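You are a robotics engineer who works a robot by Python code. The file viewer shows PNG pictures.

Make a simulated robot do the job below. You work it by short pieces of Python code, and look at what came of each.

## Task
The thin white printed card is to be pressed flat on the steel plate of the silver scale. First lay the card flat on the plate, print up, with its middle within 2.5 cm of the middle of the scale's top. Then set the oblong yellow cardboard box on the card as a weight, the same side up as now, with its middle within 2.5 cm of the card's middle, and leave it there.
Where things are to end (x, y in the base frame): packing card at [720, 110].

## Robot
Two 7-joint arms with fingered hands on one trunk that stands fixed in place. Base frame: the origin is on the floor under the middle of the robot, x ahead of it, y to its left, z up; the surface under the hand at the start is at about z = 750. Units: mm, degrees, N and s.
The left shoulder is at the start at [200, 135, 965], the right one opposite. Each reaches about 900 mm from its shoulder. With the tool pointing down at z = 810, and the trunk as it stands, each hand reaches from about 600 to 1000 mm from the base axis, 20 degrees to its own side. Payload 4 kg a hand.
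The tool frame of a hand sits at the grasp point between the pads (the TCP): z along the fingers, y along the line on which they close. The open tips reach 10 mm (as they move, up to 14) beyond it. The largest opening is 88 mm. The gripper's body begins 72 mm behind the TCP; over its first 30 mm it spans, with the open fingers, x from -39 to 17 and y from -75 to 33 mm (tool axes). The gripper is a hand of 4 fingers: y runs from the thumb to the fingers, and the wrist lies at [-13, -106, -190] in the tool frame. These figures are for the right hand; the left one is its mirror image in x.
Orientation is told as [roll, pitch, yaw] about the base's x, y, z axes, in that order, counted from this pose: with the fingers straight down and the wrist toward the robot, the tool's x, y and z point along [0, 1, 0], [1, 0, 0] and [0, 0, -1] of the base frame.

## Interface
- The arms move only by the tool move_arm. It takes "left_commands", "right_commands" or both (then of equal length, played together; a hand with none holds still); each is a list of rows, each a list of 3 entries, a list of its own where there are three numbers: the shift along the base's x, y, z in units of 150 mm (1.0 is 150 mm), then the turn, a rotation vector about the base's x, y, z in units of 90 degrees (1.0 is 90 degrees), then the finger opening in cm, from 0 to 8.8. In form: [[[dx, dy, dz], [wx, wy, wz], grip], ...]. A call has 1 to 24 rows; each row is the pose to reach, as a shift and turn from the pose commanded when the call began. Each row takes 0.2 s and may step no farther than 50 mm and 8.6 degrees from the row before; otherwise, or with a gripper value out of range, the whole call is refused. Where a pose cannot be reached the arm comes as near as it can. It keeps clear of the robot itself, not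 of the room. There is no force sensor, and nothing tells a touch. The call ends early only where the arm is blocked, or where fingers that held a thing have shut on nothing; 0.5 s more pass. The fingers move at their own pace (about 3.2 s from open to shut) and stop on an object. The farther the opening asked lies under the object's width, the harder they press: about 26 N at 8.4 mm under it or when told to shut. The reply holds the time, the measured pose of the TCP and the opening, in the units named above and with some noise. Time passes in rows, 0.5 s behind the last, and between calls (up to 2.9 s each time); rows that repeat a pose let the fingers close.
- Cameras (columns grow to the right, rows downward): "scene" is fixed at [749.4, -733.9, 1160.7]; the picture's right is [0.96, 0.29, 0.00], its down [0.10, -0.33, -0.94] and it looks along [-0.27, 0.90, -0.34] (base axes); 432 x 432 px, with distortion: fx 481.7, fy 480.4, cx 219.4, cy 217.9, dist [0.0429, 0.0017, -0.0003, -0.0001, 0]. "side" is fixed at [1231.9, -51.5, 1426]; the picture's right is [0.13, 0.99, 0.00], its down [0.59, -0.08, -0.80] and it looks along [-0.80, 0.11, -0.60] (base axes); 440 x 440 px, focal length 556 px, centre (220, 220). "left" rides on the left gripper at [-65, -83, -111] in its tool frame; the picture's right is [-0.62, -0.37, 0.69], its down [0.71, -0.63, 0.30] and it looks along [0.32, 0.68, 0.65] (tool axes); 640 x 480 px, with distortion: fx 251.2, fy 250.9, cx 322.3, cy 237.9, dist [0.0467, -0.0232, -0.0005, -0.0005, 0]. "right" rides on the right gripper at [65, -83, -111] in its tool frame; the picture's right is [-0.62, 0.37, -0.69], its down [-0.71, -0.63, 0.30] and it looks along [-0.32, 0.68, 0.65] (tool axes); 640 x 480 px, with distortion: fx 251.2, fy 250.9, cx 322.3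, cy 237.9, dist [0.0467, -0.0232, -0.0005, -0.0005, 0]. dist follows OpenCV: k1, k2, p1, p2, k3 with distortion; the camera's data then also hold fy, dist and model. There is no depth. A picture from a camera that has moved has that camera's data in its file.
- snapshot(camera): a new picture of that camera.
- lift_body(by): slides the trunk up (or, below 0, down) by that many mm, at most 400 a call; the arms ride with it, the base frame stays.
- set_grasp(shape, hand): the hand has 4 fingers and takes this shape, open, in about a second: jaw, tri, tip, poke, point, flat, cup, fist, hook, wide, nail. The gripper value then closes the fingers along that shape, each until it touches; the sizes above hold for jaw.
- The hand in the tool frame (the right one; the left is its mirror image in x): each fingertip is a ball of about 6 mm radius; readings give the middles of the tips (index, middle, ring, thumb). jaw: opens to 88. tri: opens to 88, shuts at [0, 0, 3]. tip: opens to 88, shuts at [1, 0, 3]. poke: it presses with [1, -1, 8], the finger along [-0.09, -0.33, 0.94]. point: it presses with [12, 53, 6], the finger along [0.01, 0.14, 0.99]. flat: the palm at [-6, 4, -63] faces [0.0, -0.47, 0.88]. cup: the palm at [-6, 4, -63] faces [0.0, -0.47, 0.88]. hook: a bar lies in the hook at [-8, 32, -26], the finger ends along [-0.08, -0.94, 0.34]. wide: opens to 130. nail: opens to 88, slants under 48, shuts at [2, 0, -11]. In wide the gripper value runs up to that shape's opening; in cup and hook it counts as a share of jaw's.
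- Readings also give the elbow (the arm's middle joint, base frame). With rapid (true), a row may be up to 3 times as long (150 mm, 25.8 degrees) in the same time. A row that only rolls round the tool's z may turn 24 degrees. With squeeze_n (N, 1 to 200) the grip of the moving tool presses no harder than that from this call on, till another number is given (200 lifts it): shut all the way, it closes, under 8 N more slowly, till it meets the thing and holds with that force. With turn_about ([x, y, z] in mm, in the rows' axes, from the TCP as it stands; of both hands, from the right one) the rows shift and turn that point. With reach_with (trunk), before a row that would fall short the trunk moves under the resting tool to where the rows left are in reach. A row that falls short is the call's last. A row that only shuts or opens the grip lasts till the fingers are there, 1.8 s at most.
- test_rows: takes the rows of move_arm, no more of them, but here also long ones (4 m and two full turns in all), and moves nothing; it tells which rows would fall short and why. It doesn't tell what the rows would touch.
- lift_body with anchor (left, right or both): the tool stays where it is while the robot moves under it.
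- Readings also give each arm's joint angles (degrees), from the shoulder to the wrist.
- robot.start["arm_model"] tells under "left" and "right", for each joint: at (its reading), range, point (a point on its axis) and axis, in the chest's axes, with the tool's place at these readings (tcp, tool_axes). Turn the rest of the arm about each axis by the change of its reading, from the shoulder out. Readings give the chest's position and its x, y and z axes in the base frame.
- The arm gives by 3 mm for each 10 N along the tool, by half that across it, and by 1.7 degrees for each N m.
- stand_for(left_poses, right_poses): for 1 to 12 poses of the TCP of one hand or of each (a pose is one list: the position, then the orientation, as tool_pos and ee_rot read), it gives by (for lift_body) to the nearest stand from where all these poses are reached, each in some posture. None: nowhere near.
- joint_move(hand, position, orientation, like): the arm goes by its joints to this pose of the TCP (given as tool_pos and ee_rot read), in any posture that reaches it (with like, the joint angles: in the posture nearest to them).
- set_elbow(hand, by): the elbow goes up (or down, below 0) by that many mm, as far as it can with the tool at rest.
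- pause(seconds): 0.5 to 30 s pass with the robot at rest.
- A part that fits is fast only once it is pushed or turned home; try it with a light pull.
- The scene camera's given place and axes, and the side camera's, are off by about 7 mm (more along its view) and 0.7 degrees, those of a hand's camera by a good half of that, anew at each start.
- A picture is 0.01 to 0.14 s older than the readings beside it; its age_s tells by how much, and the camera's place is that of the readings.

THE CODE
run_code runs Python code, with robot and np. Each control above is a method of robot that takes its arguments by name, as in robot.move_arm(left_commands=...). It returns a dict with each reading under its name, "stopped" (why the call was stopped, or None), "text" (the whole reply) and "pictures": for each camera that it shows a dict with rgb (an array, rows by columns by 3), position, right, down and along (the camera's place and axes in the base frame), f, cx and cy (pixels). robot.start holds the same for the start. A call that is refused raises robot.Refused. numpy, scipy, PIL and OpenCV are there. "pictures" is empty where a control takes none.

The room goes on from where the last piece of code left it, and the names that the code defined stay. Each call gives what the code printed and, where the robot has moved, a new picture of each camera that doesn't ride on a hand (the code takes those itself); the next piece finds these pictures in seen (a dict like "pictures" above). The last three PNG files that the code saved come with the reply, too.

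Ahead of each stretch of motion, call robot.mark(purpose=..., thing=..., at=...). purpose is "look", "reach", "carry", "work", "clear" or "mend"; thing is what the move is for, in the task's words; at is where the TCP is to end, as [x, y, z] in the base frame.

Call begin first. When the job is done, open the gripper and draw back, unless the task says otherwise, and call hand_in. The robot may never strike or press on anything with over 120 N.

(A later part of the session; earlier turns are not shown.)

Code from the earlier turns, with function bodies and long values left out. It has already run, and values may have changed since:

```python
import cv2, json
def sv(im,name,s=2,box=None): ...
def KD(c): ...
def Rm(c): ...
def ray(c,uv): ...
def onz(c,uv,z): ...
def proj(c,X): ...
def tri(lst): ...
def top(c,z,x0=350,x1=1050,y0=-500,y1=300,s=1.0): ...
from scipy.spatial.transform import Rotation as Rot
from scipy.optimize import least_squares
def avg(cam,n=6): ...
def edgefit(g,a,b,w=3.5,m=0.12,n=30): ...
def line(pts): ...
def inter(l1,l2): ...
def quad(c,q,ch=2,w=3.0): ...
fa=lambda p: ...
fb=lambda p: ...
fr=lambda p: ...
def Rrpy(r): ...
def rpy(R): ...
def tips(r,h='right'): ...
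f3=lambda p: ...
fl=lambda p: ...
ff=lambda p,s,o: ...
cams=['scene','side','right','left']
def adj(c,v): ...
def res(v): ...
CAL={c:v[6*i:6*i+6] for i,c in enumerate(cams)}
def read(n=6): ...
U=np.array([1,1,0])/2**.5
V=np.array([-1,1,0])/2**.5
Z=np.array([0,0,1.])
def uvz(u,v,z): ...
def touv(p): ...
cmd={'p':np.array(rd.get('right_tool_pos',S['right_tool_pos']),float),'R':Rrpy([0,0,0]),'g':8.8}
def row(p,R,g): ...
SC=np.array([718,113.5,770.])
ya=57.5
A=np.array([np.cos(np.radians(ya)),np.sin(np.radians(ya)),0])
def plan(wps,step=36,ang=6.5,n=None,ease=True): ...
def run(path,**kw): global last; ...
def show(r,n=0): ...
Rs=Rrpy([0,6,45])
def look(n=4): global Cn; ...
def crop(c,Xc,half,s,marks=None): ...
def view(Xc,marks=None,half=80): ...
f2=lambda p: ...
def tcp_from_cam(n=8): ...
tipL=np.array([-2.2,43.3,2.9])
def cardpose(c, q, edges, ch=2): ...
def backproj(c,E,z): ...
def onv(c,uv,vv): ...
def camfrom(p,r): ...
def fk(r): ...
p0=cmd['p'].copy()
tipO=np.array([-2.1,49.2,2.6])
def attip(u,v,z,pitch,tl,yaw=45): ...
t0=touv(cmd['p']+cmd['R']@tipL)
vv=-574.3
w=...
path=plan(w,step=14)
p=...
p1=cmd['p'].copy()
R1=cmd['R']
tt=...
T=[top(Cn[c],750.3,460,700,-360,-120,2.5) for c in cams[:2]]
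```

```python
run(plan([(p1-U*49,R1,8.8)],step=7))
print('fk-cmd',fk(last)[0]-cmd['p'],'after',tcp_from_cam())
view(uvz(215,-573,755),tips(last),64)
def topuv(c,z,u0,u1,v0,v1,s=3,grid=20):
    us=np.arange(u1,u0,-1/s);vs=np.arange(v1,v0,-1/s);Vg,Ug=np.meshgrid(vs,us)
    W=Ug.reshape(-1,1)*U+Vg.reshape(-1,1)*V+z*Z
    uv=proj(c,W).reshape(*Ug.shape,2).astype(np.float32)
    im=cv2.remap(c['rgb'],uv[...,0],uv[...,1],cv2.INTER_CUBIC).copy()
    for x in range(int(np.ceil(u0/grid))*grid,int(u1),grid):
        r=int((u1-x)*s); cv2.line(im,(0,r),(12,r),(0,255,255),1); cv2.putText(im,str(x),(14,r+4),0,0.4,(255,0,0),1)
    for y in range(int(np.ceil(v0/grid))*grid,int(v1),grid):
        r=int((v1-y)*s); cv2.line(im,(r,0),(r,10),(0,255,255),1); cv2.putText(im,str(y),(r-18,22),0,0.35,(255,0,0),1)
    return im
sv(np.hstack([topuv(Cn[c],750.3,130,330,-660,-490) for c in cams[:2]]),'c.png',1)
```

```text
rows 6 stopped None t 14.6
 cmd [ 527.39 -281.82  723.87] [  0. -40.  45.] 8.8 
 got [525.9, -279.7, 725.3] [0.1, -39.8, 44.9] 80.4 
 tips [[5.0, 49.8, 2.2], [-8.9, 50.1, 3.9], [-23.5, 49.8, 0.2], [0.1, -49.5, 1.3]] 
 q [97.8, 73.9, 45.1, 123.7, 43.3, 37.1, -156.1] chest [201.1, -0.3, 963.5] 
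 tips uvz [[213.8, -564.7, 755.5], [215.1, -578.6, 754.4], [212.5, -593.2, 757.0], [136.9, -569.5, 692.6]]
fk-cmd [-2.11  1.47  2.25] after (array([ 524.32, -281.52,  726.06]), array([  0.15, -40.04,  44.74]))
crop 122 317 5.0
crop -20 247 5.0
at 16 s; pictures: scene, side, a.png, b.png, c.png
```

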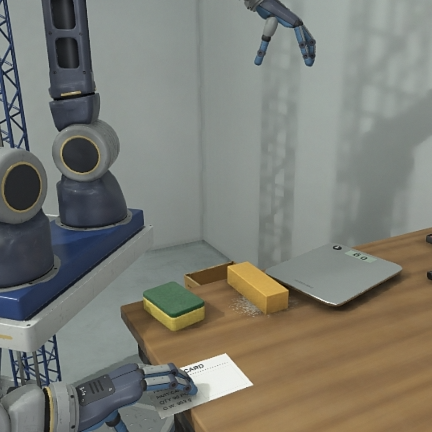

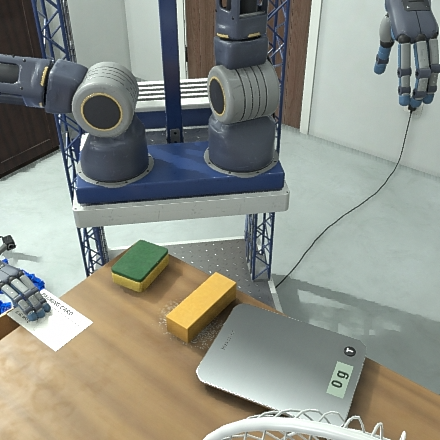

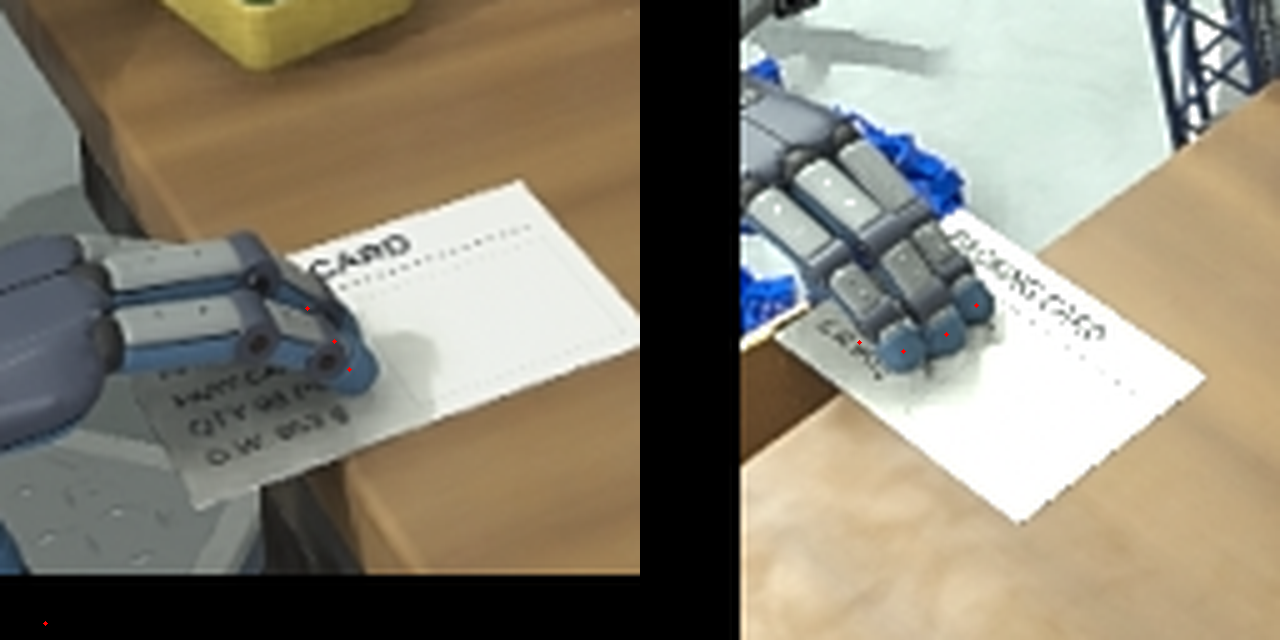

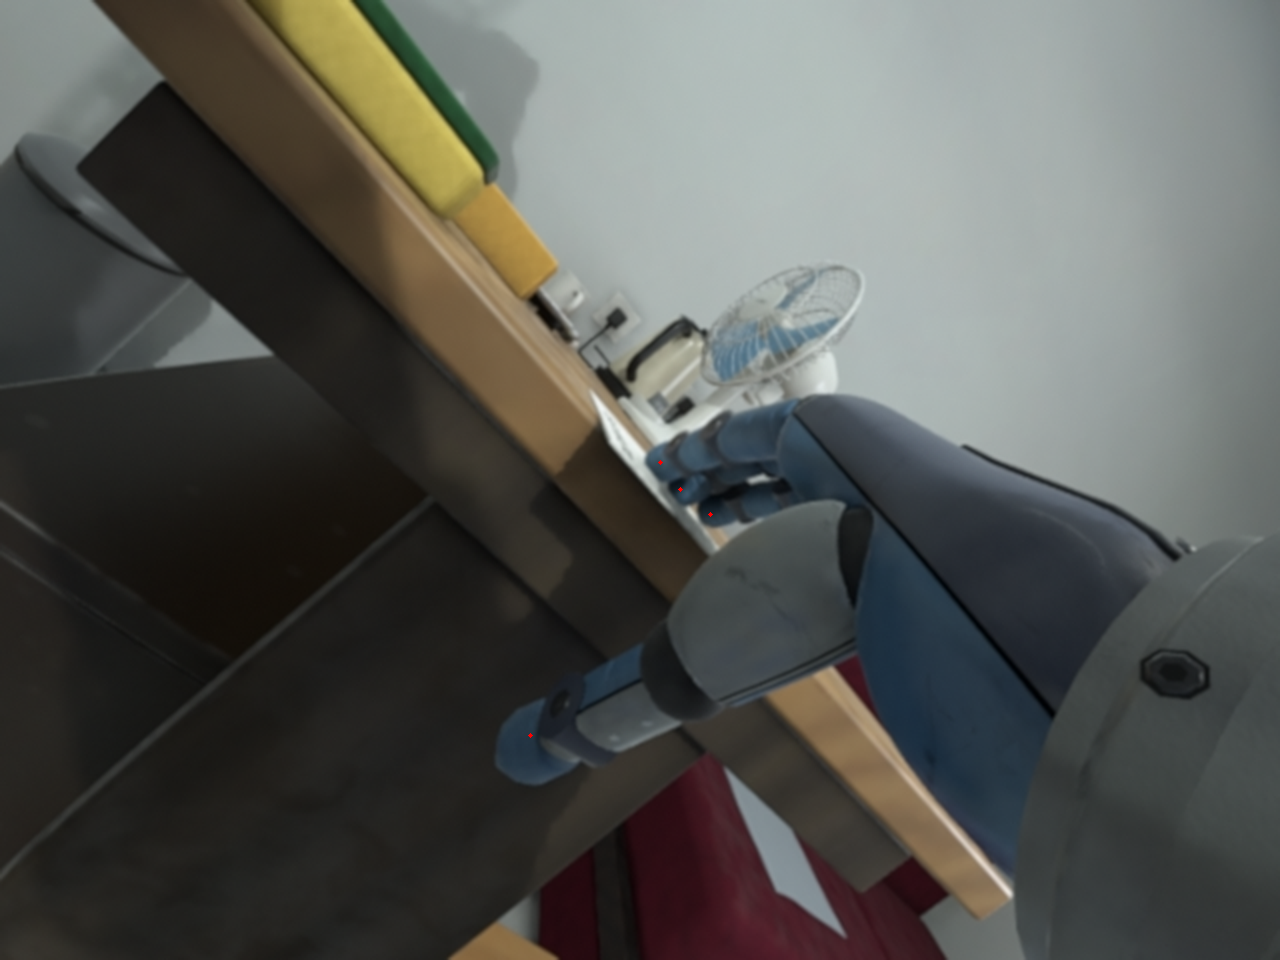

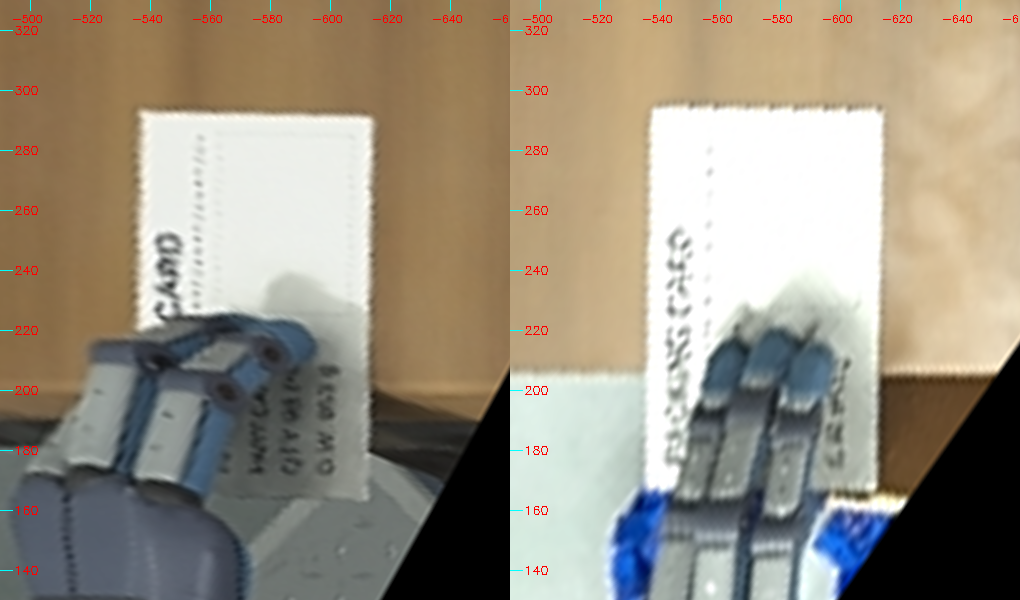

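```python
pin=np.array([0,0,3.])
t0=touv(cmd['p']+cmd['R']@pin);print(t0)
w=[(*attip(t0[0],t0[1],t0[2]+7,-41,pin),8.6),(*attip(181,-574.5,742,-56,pin),6.2),(*attip(184,-575.5,749.7,-70,pin),3.2)]
path=plan(w,step=12)
for p,R,g in path: print(touv(p+R@np.array([-2,g*5+5.5,4])).round(1),touv(p+R@np.array([0,-g*5-6,5])).round(1),round(g,1))
tt=robot.test_rows(right_commands=[row(*q) for q in path]);print(tt['text'])
if 'every row' in tt['text']:
    robot.mark(purpose='reach',thing='thin white printed card',at=list(map(float,w[-1][0])))
    run(path)
    print('fk-cmd',fk(last)[0]-cmd['p'],'after',tcp_from_cam(),last['right_elbow'])
    view(uvz(200,-573,755),tips(last),64)
    sv(np.hstack([topuv(Cn[c],750.3,130,330,-660,-490) for c in cams[:2]]),'c.png',1)
```

```text
[ 175.57 -572.2   721.57]
[ 212.9 -574.2  759.3] [ 139.8 -572.2  694.6] 8.6
[ 211.2 -574.3  762.9] [ 142.1 -572.3  698. ] 8.3
[ 209.2 -574.7  766.1] [ 145.9 -572.7  701.2] 7.9
[ 207.1 -575.2  768.8] [ 150.8 -573.2  704. ] 7.4
[ 205.  -575.9  770.5] [ 156.2 -573.9  706.6] 6.9
[ 202.7 -576.4  771.5] [ 161.1 -574.4  709.5] 6.3
[ 200.5 -576.7  772.2] [ 165.  -574.7  712.8] 5.8
[ 198.5 -577.   772.5] [ 168.5 -575.   716.2] 5.2
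[ 196.8 -577.2  772.4] [ 171.5 -575.2  719.4] 4.7
[ 195.3 -577.3  771.9] [ 174.  -575.3  722.4] 4.2
[ 194.  -577.4  771.2] [ 175.9 -575.4  724.9] 3.8
[ 193.  -577.5  770.4] [ 177.4 -575.5  726.9] 3.5
[ 192.3 -577.5  769.6] [ 178.4 -575.5  728.3] 3.2
every row is in reach
right fingertips at the last pose, as now bent (base frame): [[543.0, -262.0, 793.0], [554.0, -271.0, 797.0], [562.0, -283.0, 799.0], [522.0, -290.0, 705.0]]
rows 13 stopped None t 21.2
 cmd [ 535.05 -278.83  750.73] [ -0. -70.  45.] 3.2 
 got [533.7, -277.8, 752.5] [0.0, -69.7, 45.1] 31.3 
 tips [[4.5, 19.5, 3.6], [-9.8, 20.7, 2.8], [-22.7, 22.0, 0.4], [-0.1, -21.2, 2.1]] 
 q [101.9, 91.6, 46.3, 114.0, 40.0, 59.6, -158.2] chest [201.1, -0.3, 963.5] 
 tips uvz [[191.1, -569.3, 769.5], [190.8, -583.6, 770.9], [189.0, -596.5, 773.0], [175.6, -573.9, 731.9]]
fk-cmd [-1.79  1.01  2.23] after (array([ 533.41, -278.93,  753.13]), array([ -0.36, -70.01,  45.24])) [151.4, -493.0, 929.1]
crop 111 321 5.0
crop -26 243 5.0
at 21 s; pictures: scene, side, a.png, b.png, c.png
```

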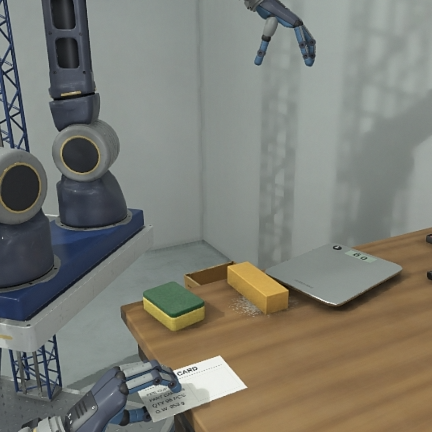

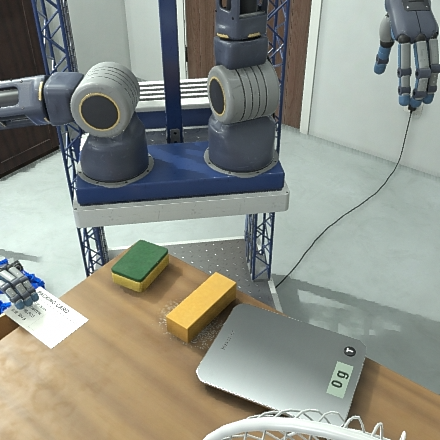

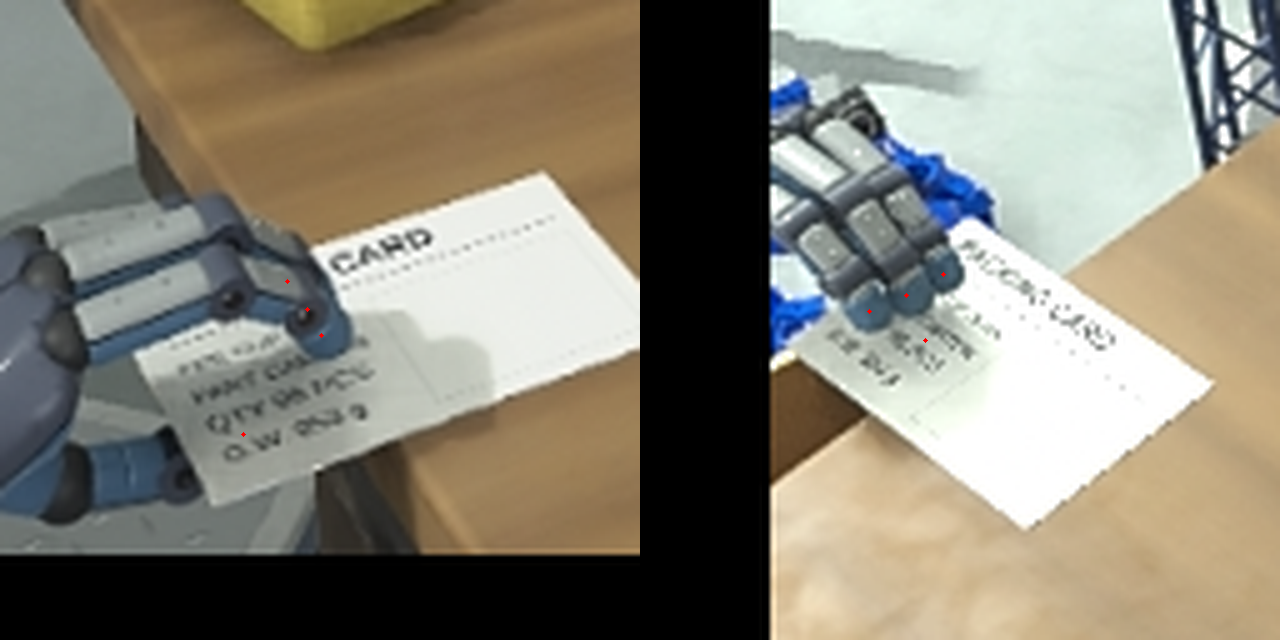

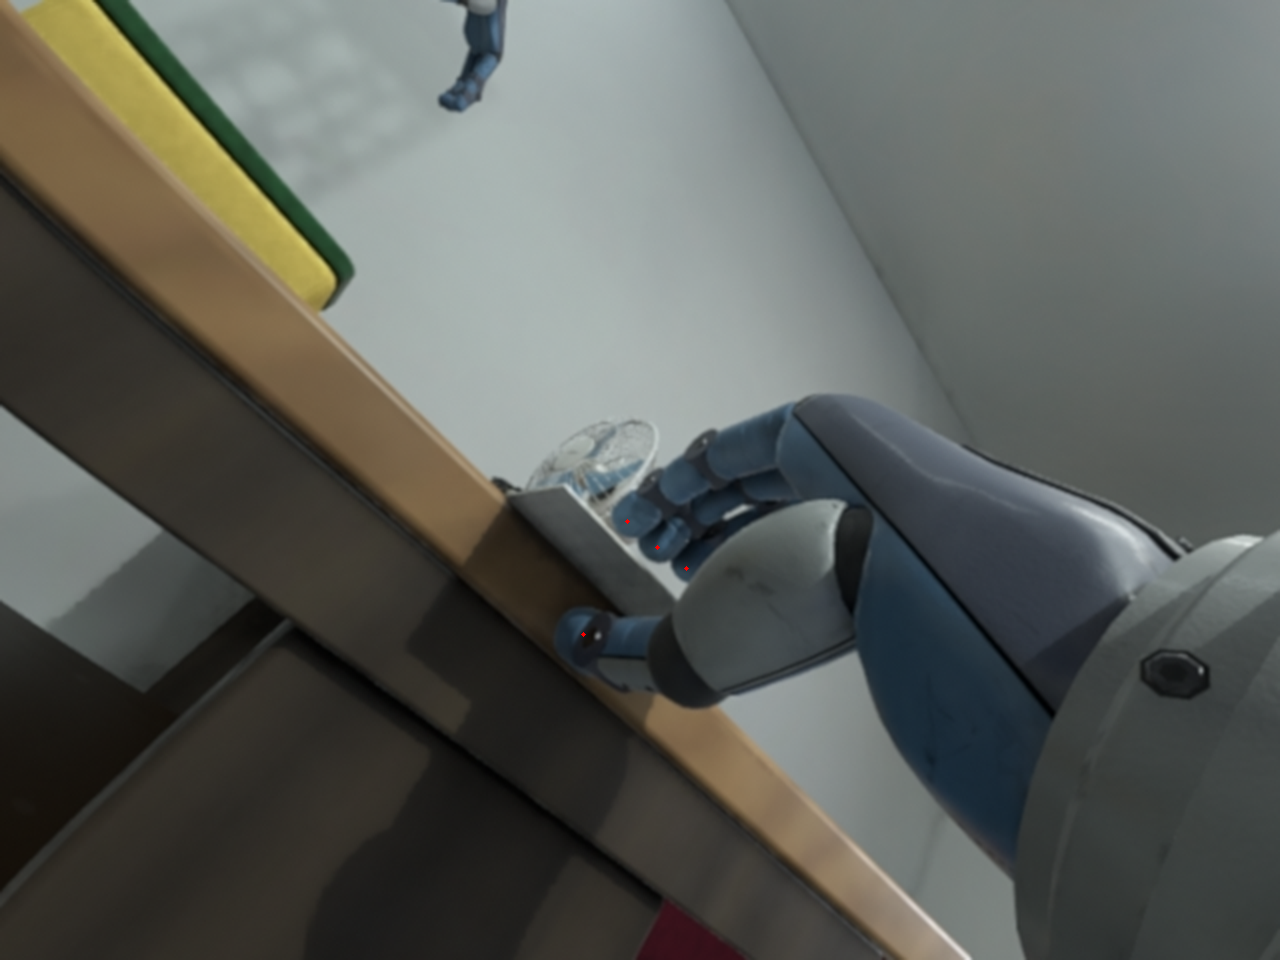

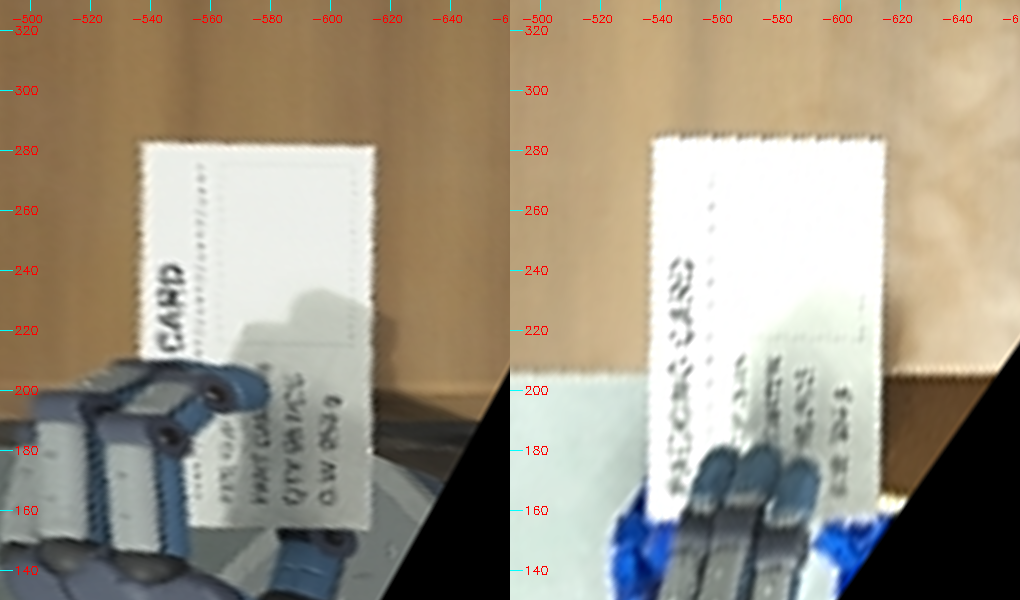

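```python
p0=cmd['p'].copy();R1=cmd['R'];p=p0-U*8-Z*0.7-V*0.5
robot.mark(purpose='reach',thing='thin white printed card',at=list(map(float,p)))
run([(p0+(p-p0)*.55,R1,2.7),(p,R1,2.2),(p,R1,0.0)],squeeze_n=8)
print('fk-cmd',fk(last)[0]-cmd['p'],'after',tcp_from_cam(),last['right_elbow'])
view(uvz(200,-573,755),tips(last),64)
sv(np.hstack([topuv(Cn[c],750.3,130,330,-660,-490) for c in cams[:2]]),'c.png',1)
```

```text
rows 3 stopped None t 23.6
 cmd [ 529.75 -284.84  750.03] [ -0. -70.  45.] 0.0 
 got [527.5, -285.0, 752.3] [-0.1, -69.9, 45.0] 0.0 
 tips [[4.6, 3.8, 3.6], [-8.2, 5.2, 2.8], [-22.5, 2.9, 0.8], [-0.1, -6.8, 1.5]] 
 q [102.6, 91.2, 45.7, 113.4, 39.3, 61.0, -157.6] chest [201.0, -0.3, 963.5] 
 tips uvz [[176.2, -569.9, 754.6], [175.9, -582.7, 756.2], [173.2, -597.0, 754.8], [170.5, -574.6, 745.4]]
fk-cmd [-3.14  0.33  1.59] after (array([ 525.79, -285.18,  751.33]), array([ -0.06, -70.02,  44.92])) [147.6, -491.9, 930.7]
crop 111 321 5.0
crop -26 243 5.0
at 24 s; pictures: scene, side, a.png, b.png, c.png
```

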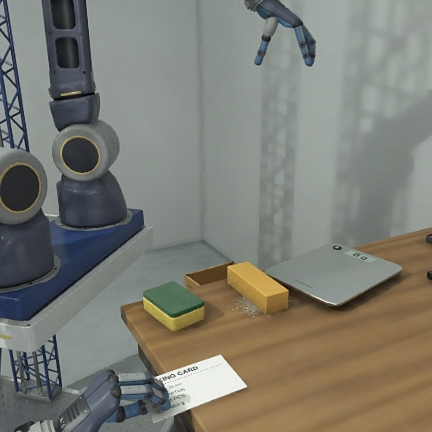

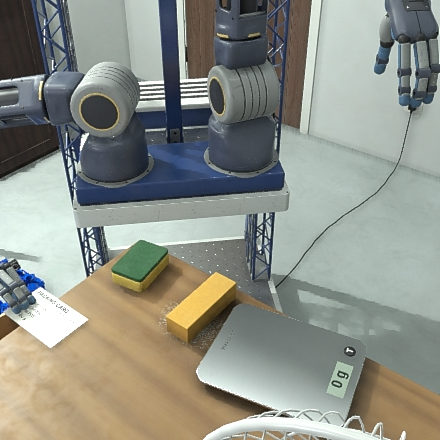

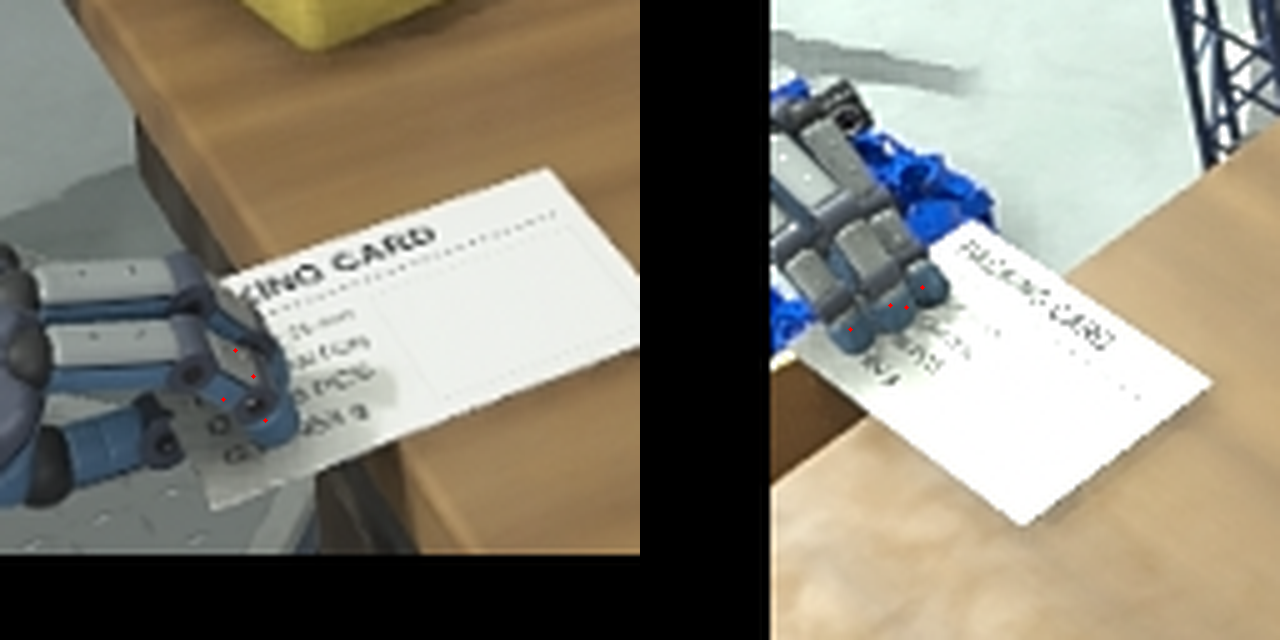

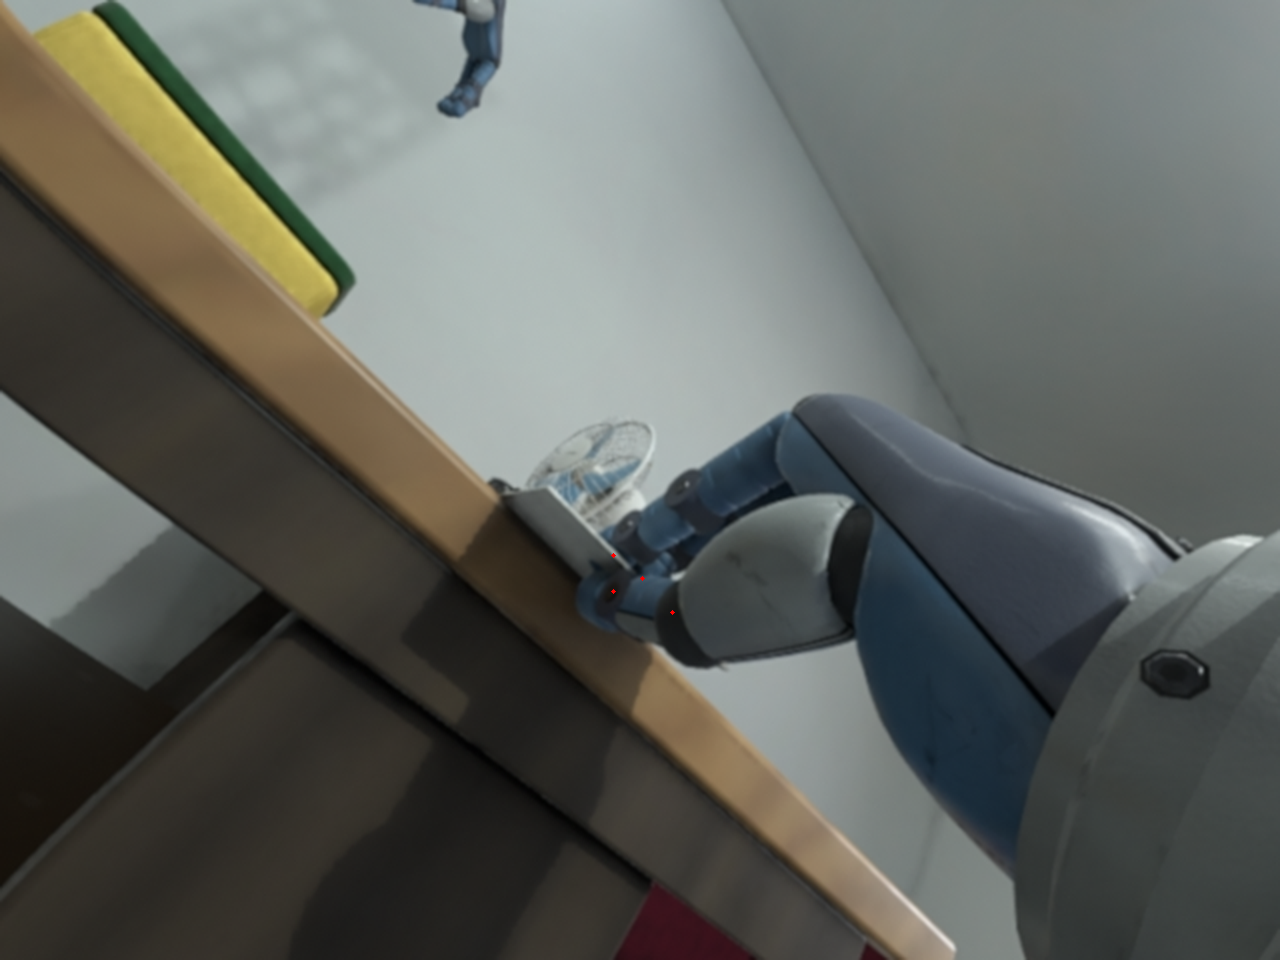

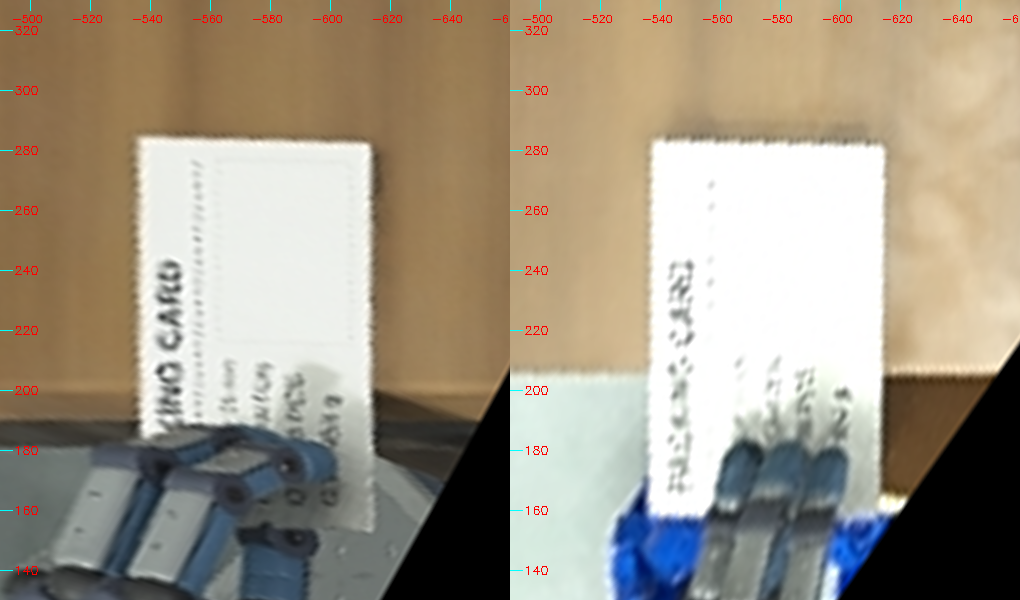

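```python
p0=cmd['p'].copy();R1=cmd['R']
robot.mark(purpose='carry',thing='thin white printed card',at=list(map(float,SC-A*42+Z*35)))
run(plan([(p0+Z*14,R1,0),(p0+Z*45+U*8,Rrpy([0,-68,45]),0),(p0+Z*90+U*35+V*8,Rrpy([0,-62,46]),0)],step=14))
print('fk-cmd',fk(last)[0]-cmd['p'],'after',tcp_from_cam(),last['right_elbow'])
view(cmd['p']+U*45-Z*15,tips(last),80)
```

```text
rows 9 stopped None t 25.8
 cmd [ 548.84 -254.43  840.03] [ -0. -62.  46.] 0.0 
 got [548.3, -253.6, 842.0] [0.2, -62.1, 45.8] 0.0 
 tips [[3.9, 2.5, 3.3], [-9.3, 3.5, 2.2], [-23.1, 2.4, 0.8], [-0.1, -6.8, 1.5]] 
 q [102.5, 77.2, 56.3, 127.0, 49.7, 48.2, -155.3] chest [201.1, -0.3, 963.3] 
 tips uvz [[212.4, -563.1, 842.7], [212.1, -576.3, 844.0], [210.6, -590.1, 843.7], [206.5, -567.1, 835.3]]
fk-cmd [-1.44  1.59  1.71] after (array([ 548.05, -254.05,  841.28]), array([  0.  , -62.11,  45.87])) [153.8, -487.5, 1028.2]
crop 130 245 4.0
crop -26 208 4.0
at 26 s; pictures: scene, side, a.png, b.png
```

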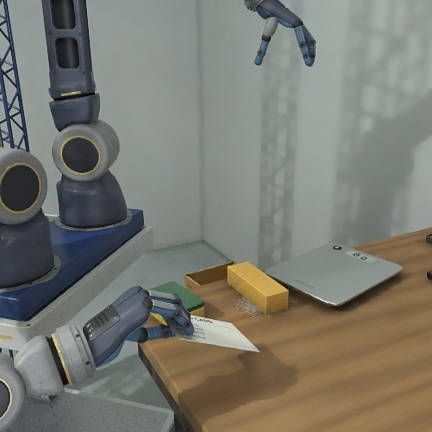

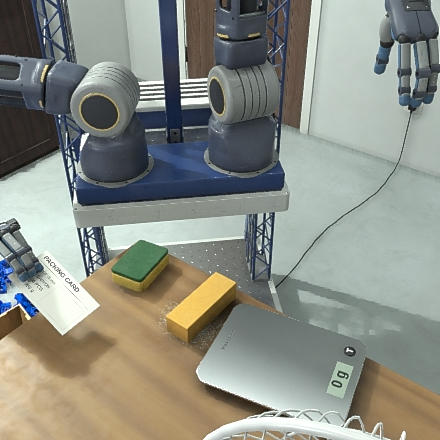

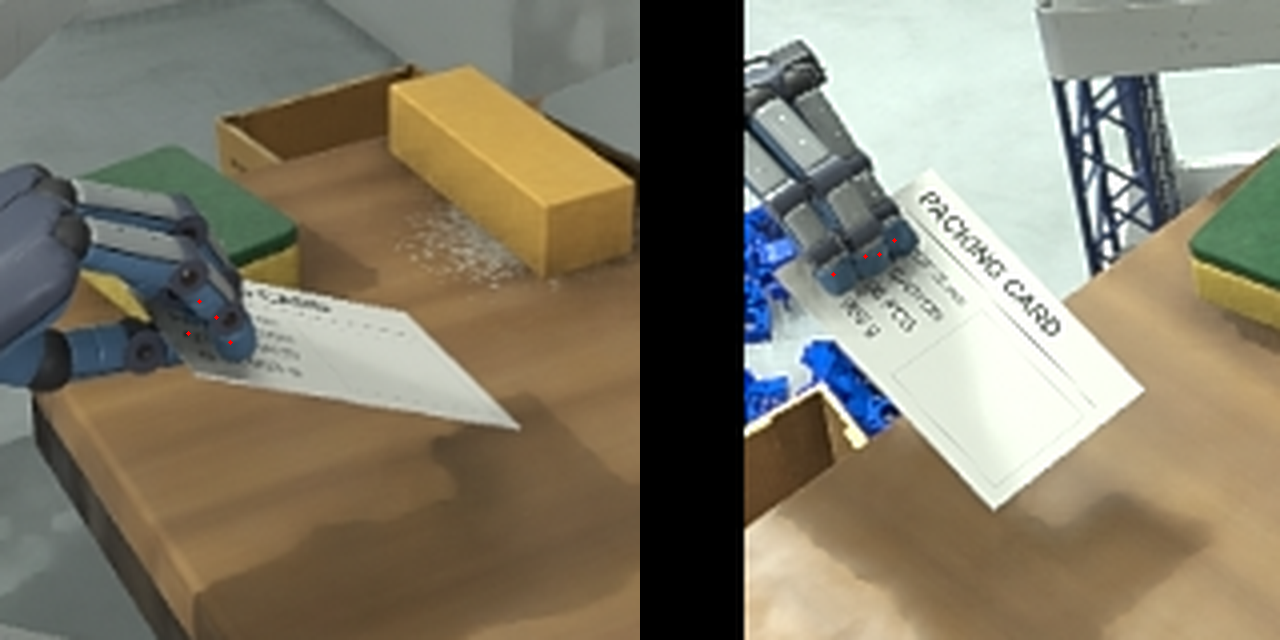

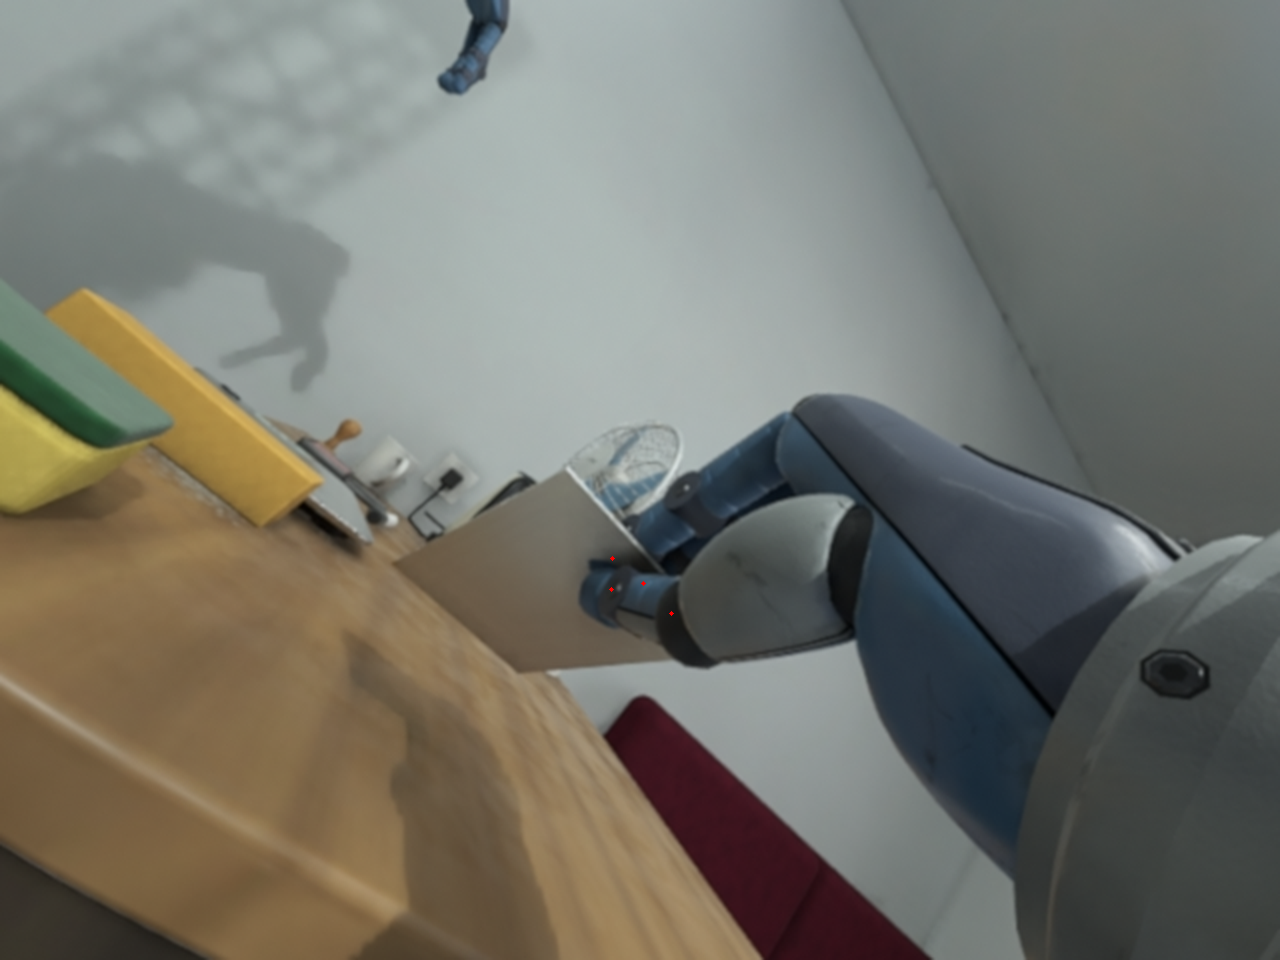

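```python
M=np.array([[-63.5,38.1,0],[63.5,38.1,0],[63.5,-38.1,0],[-63.5,-38.1,0]])
def fitcard(ob,p0,e0):
    def W(v): return v[:3]+M@Rot.from_euler('xyz',v[3:],degrees=True).as_matrix().T
    s=least_squares(lambda v:np.concatenate([proj(c,W(v)[i])[0]-uv for c,i,uv in ob]),np.r_[p0,e0])
    print('card',s.x,'rms',np.sqrt(np.mean(s.fun**2)));return s.x,W(s.x)
ob=[(Cn['scene'],i,ff(p,4,[130,245])) for i,p in [(1,(405,312)),(2,(522,430)),(3,(195,377))]]
ob+=[(Cn['side'],i,ff((p[0]-640,p[1]),4,[-26,208])) for i,p in [(0,(930,168)),(1,(1145,390)),(2,(995,510)),(3,(774,273))]]
ob+=[(Cn['right'],i,f2(p)) for i,p in [(0,(567,466)),(1,(394,564)),(2,(519,672))]]
vv_,Wc=fitcard(ob,cmd['p']+U*40,[0,25,45])
Lc=(Wc-cmd['p'])@cmd['R'];print(Lc)
# hand outline (underside) in tool frame from the scene camera, on the plane tool x=-13
def ontool(c,uv,x=-13):
    d=ray(c,uv)@cmd['R'];p=(c['position']-cmd['p'])@cmd['R'];return p+d*((x-p[0])/d[:,0])[:,None]
print(ontool(Cn['scene'],[(50,335),(72,385),(18,347),(50,398),(25,400),(0,375),(100,365),(120,350)]))
sv(Cn['scene']['rgb'],'a.png',5,(0,270,220,432))
```

```text
card [ 578.08 -224.02  818.42    1.55   26.85   45.34] rms 0.5097840626593013
[[ 38.82   0.69 -15.72]
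 [ 37.52   3.23 111.24]
 [-38.64   0.76 110.51]
 [-37.33  -1.78 -16.46]]
[[ -13.    -33.11 -152.93]
 [ -13.    -87.   -106.83]
 [ -13.    -50.9  -178.99]
 [ -13.   -104.5  -124.73]
 [ -13.   -108.83 -149.91]
 [ -13.    -83.19 -184.63]
 [ -13.    -59.56  -84.81]
 [ -13.    -38.32  -68.85]]
at 26 s; pictures: a.png
```

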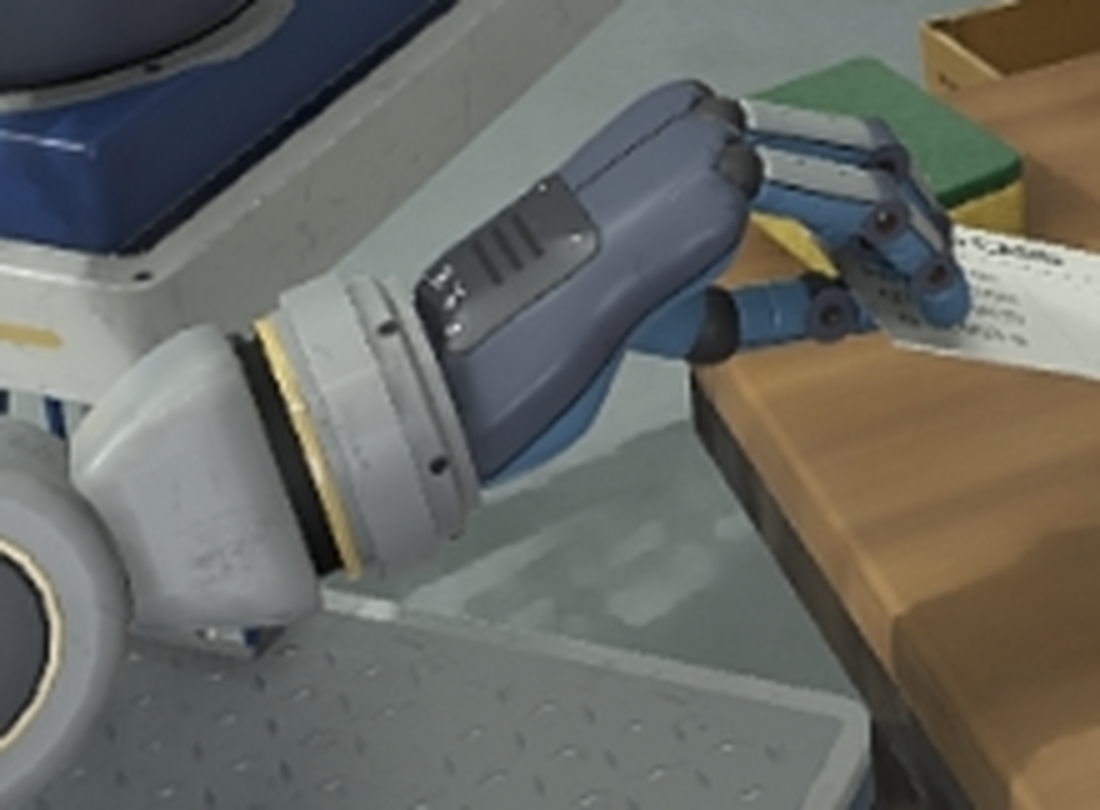

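```python
B=np.array([-A[1],A[0],0]);SC=np.array([718,113.5,769.7])
farL=Lc[[1,2]].mean(0)
F=SC+A*61
Rp=Rrpy([0,-55,ya]);Rp=Rp@Rot.from_euler('z',-1.8,degrees=True).as_matrix()@Rot.from_euler('y',0.6,degrees=True).as_matrix()
pT=F-Rp@farL
print(pT,(pT+Lc@Rp.T-SC)@np.array([A,B,Z]).T)
p0=cmd['p'].copy()
w=[(np.array([580,-190,882.]),[0,-58,48],0),(np.array([655,-10,890.]),[0,-55,54],0),(pT+Z*35-A*10,Rp,0),(pT+Z*10,Rp,0)]
path=plan(w,step=30)
tt=robot.test_rows(right_commands=[row(*q) for q in path]);print(tt['text'])
if 'every row' in tt['text']:
    robot.mark(purpose='carry',thing='thin white printed card',at=list(map(float,pT)))
    run(path)
    print('fk-cmd',fk(last)[0]-cmd['p'],'after',tcp_from_cam(),last['right_elbow'])
    view(cmd['p']-Z*25,np.vstack([tips(last),cmd['p']+Lc@cmd['R'].T,SC]),100)
    Ln=adj(avg('left'),CAL['left']);sv(crop(Ln,SC+Z*20,110,4,np.vstack([cmd['p']+Lc@cmd['R'].T,SC])),'c.png',1)
```

```text
[701.93  87.04 831.68] [[-44.47  38.    70.8 ]
 [ 61.    38.1    0.05]
 [ 61.   -38.1   -0.05]
 [-44.46 -38.2   70.7 ]]
every row is in reach
right fingertips at the last pose, as now bent (base frame): [[698.0, 93.0, 843.0], [710.0, 86.0, 845.0], [721.0, 77.0, 845.0], [700.0, 85.0, 836.0]]
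rows 15 stopped None t 29.2
 cmd [701.93  87.04 841.68] [ -1.97 -54.96  60.64] 0.0 
 got [700.4, 89.7, 845.1] [-2.1, -54.9, 60.6] 0.0 
 tips [[3.9, 2.5, 3.3], [-9.3, 3.5, 2.2], [-22.6, 0.7, 1.0], [-0.1, -6.8, 1.5]] 
 q [52.2, 111.8, 88.5, 118.9, 27.1, -9.8, -139.0] chest [201.4, -0.1, 963.8] 
 tips uvz [[561.8, -427.0, 845.2], [564.6, -439.9, 846.9], [565.3, -453.5, 845.6], [556.1, -432.7, 838.7]]
fk-cmd [-1.57  1.67  3.03] after (array([699.6 ,  87.57, 844.07]), array([ -2.16, -54.95,  60.42])) [431.3, -374.9, 830.5]
crop 225 149 3.2
crop 164 231 3.2
crop 385 86 4
at 29 s; pictures: scene, side, a.png, b.png, c.png
```

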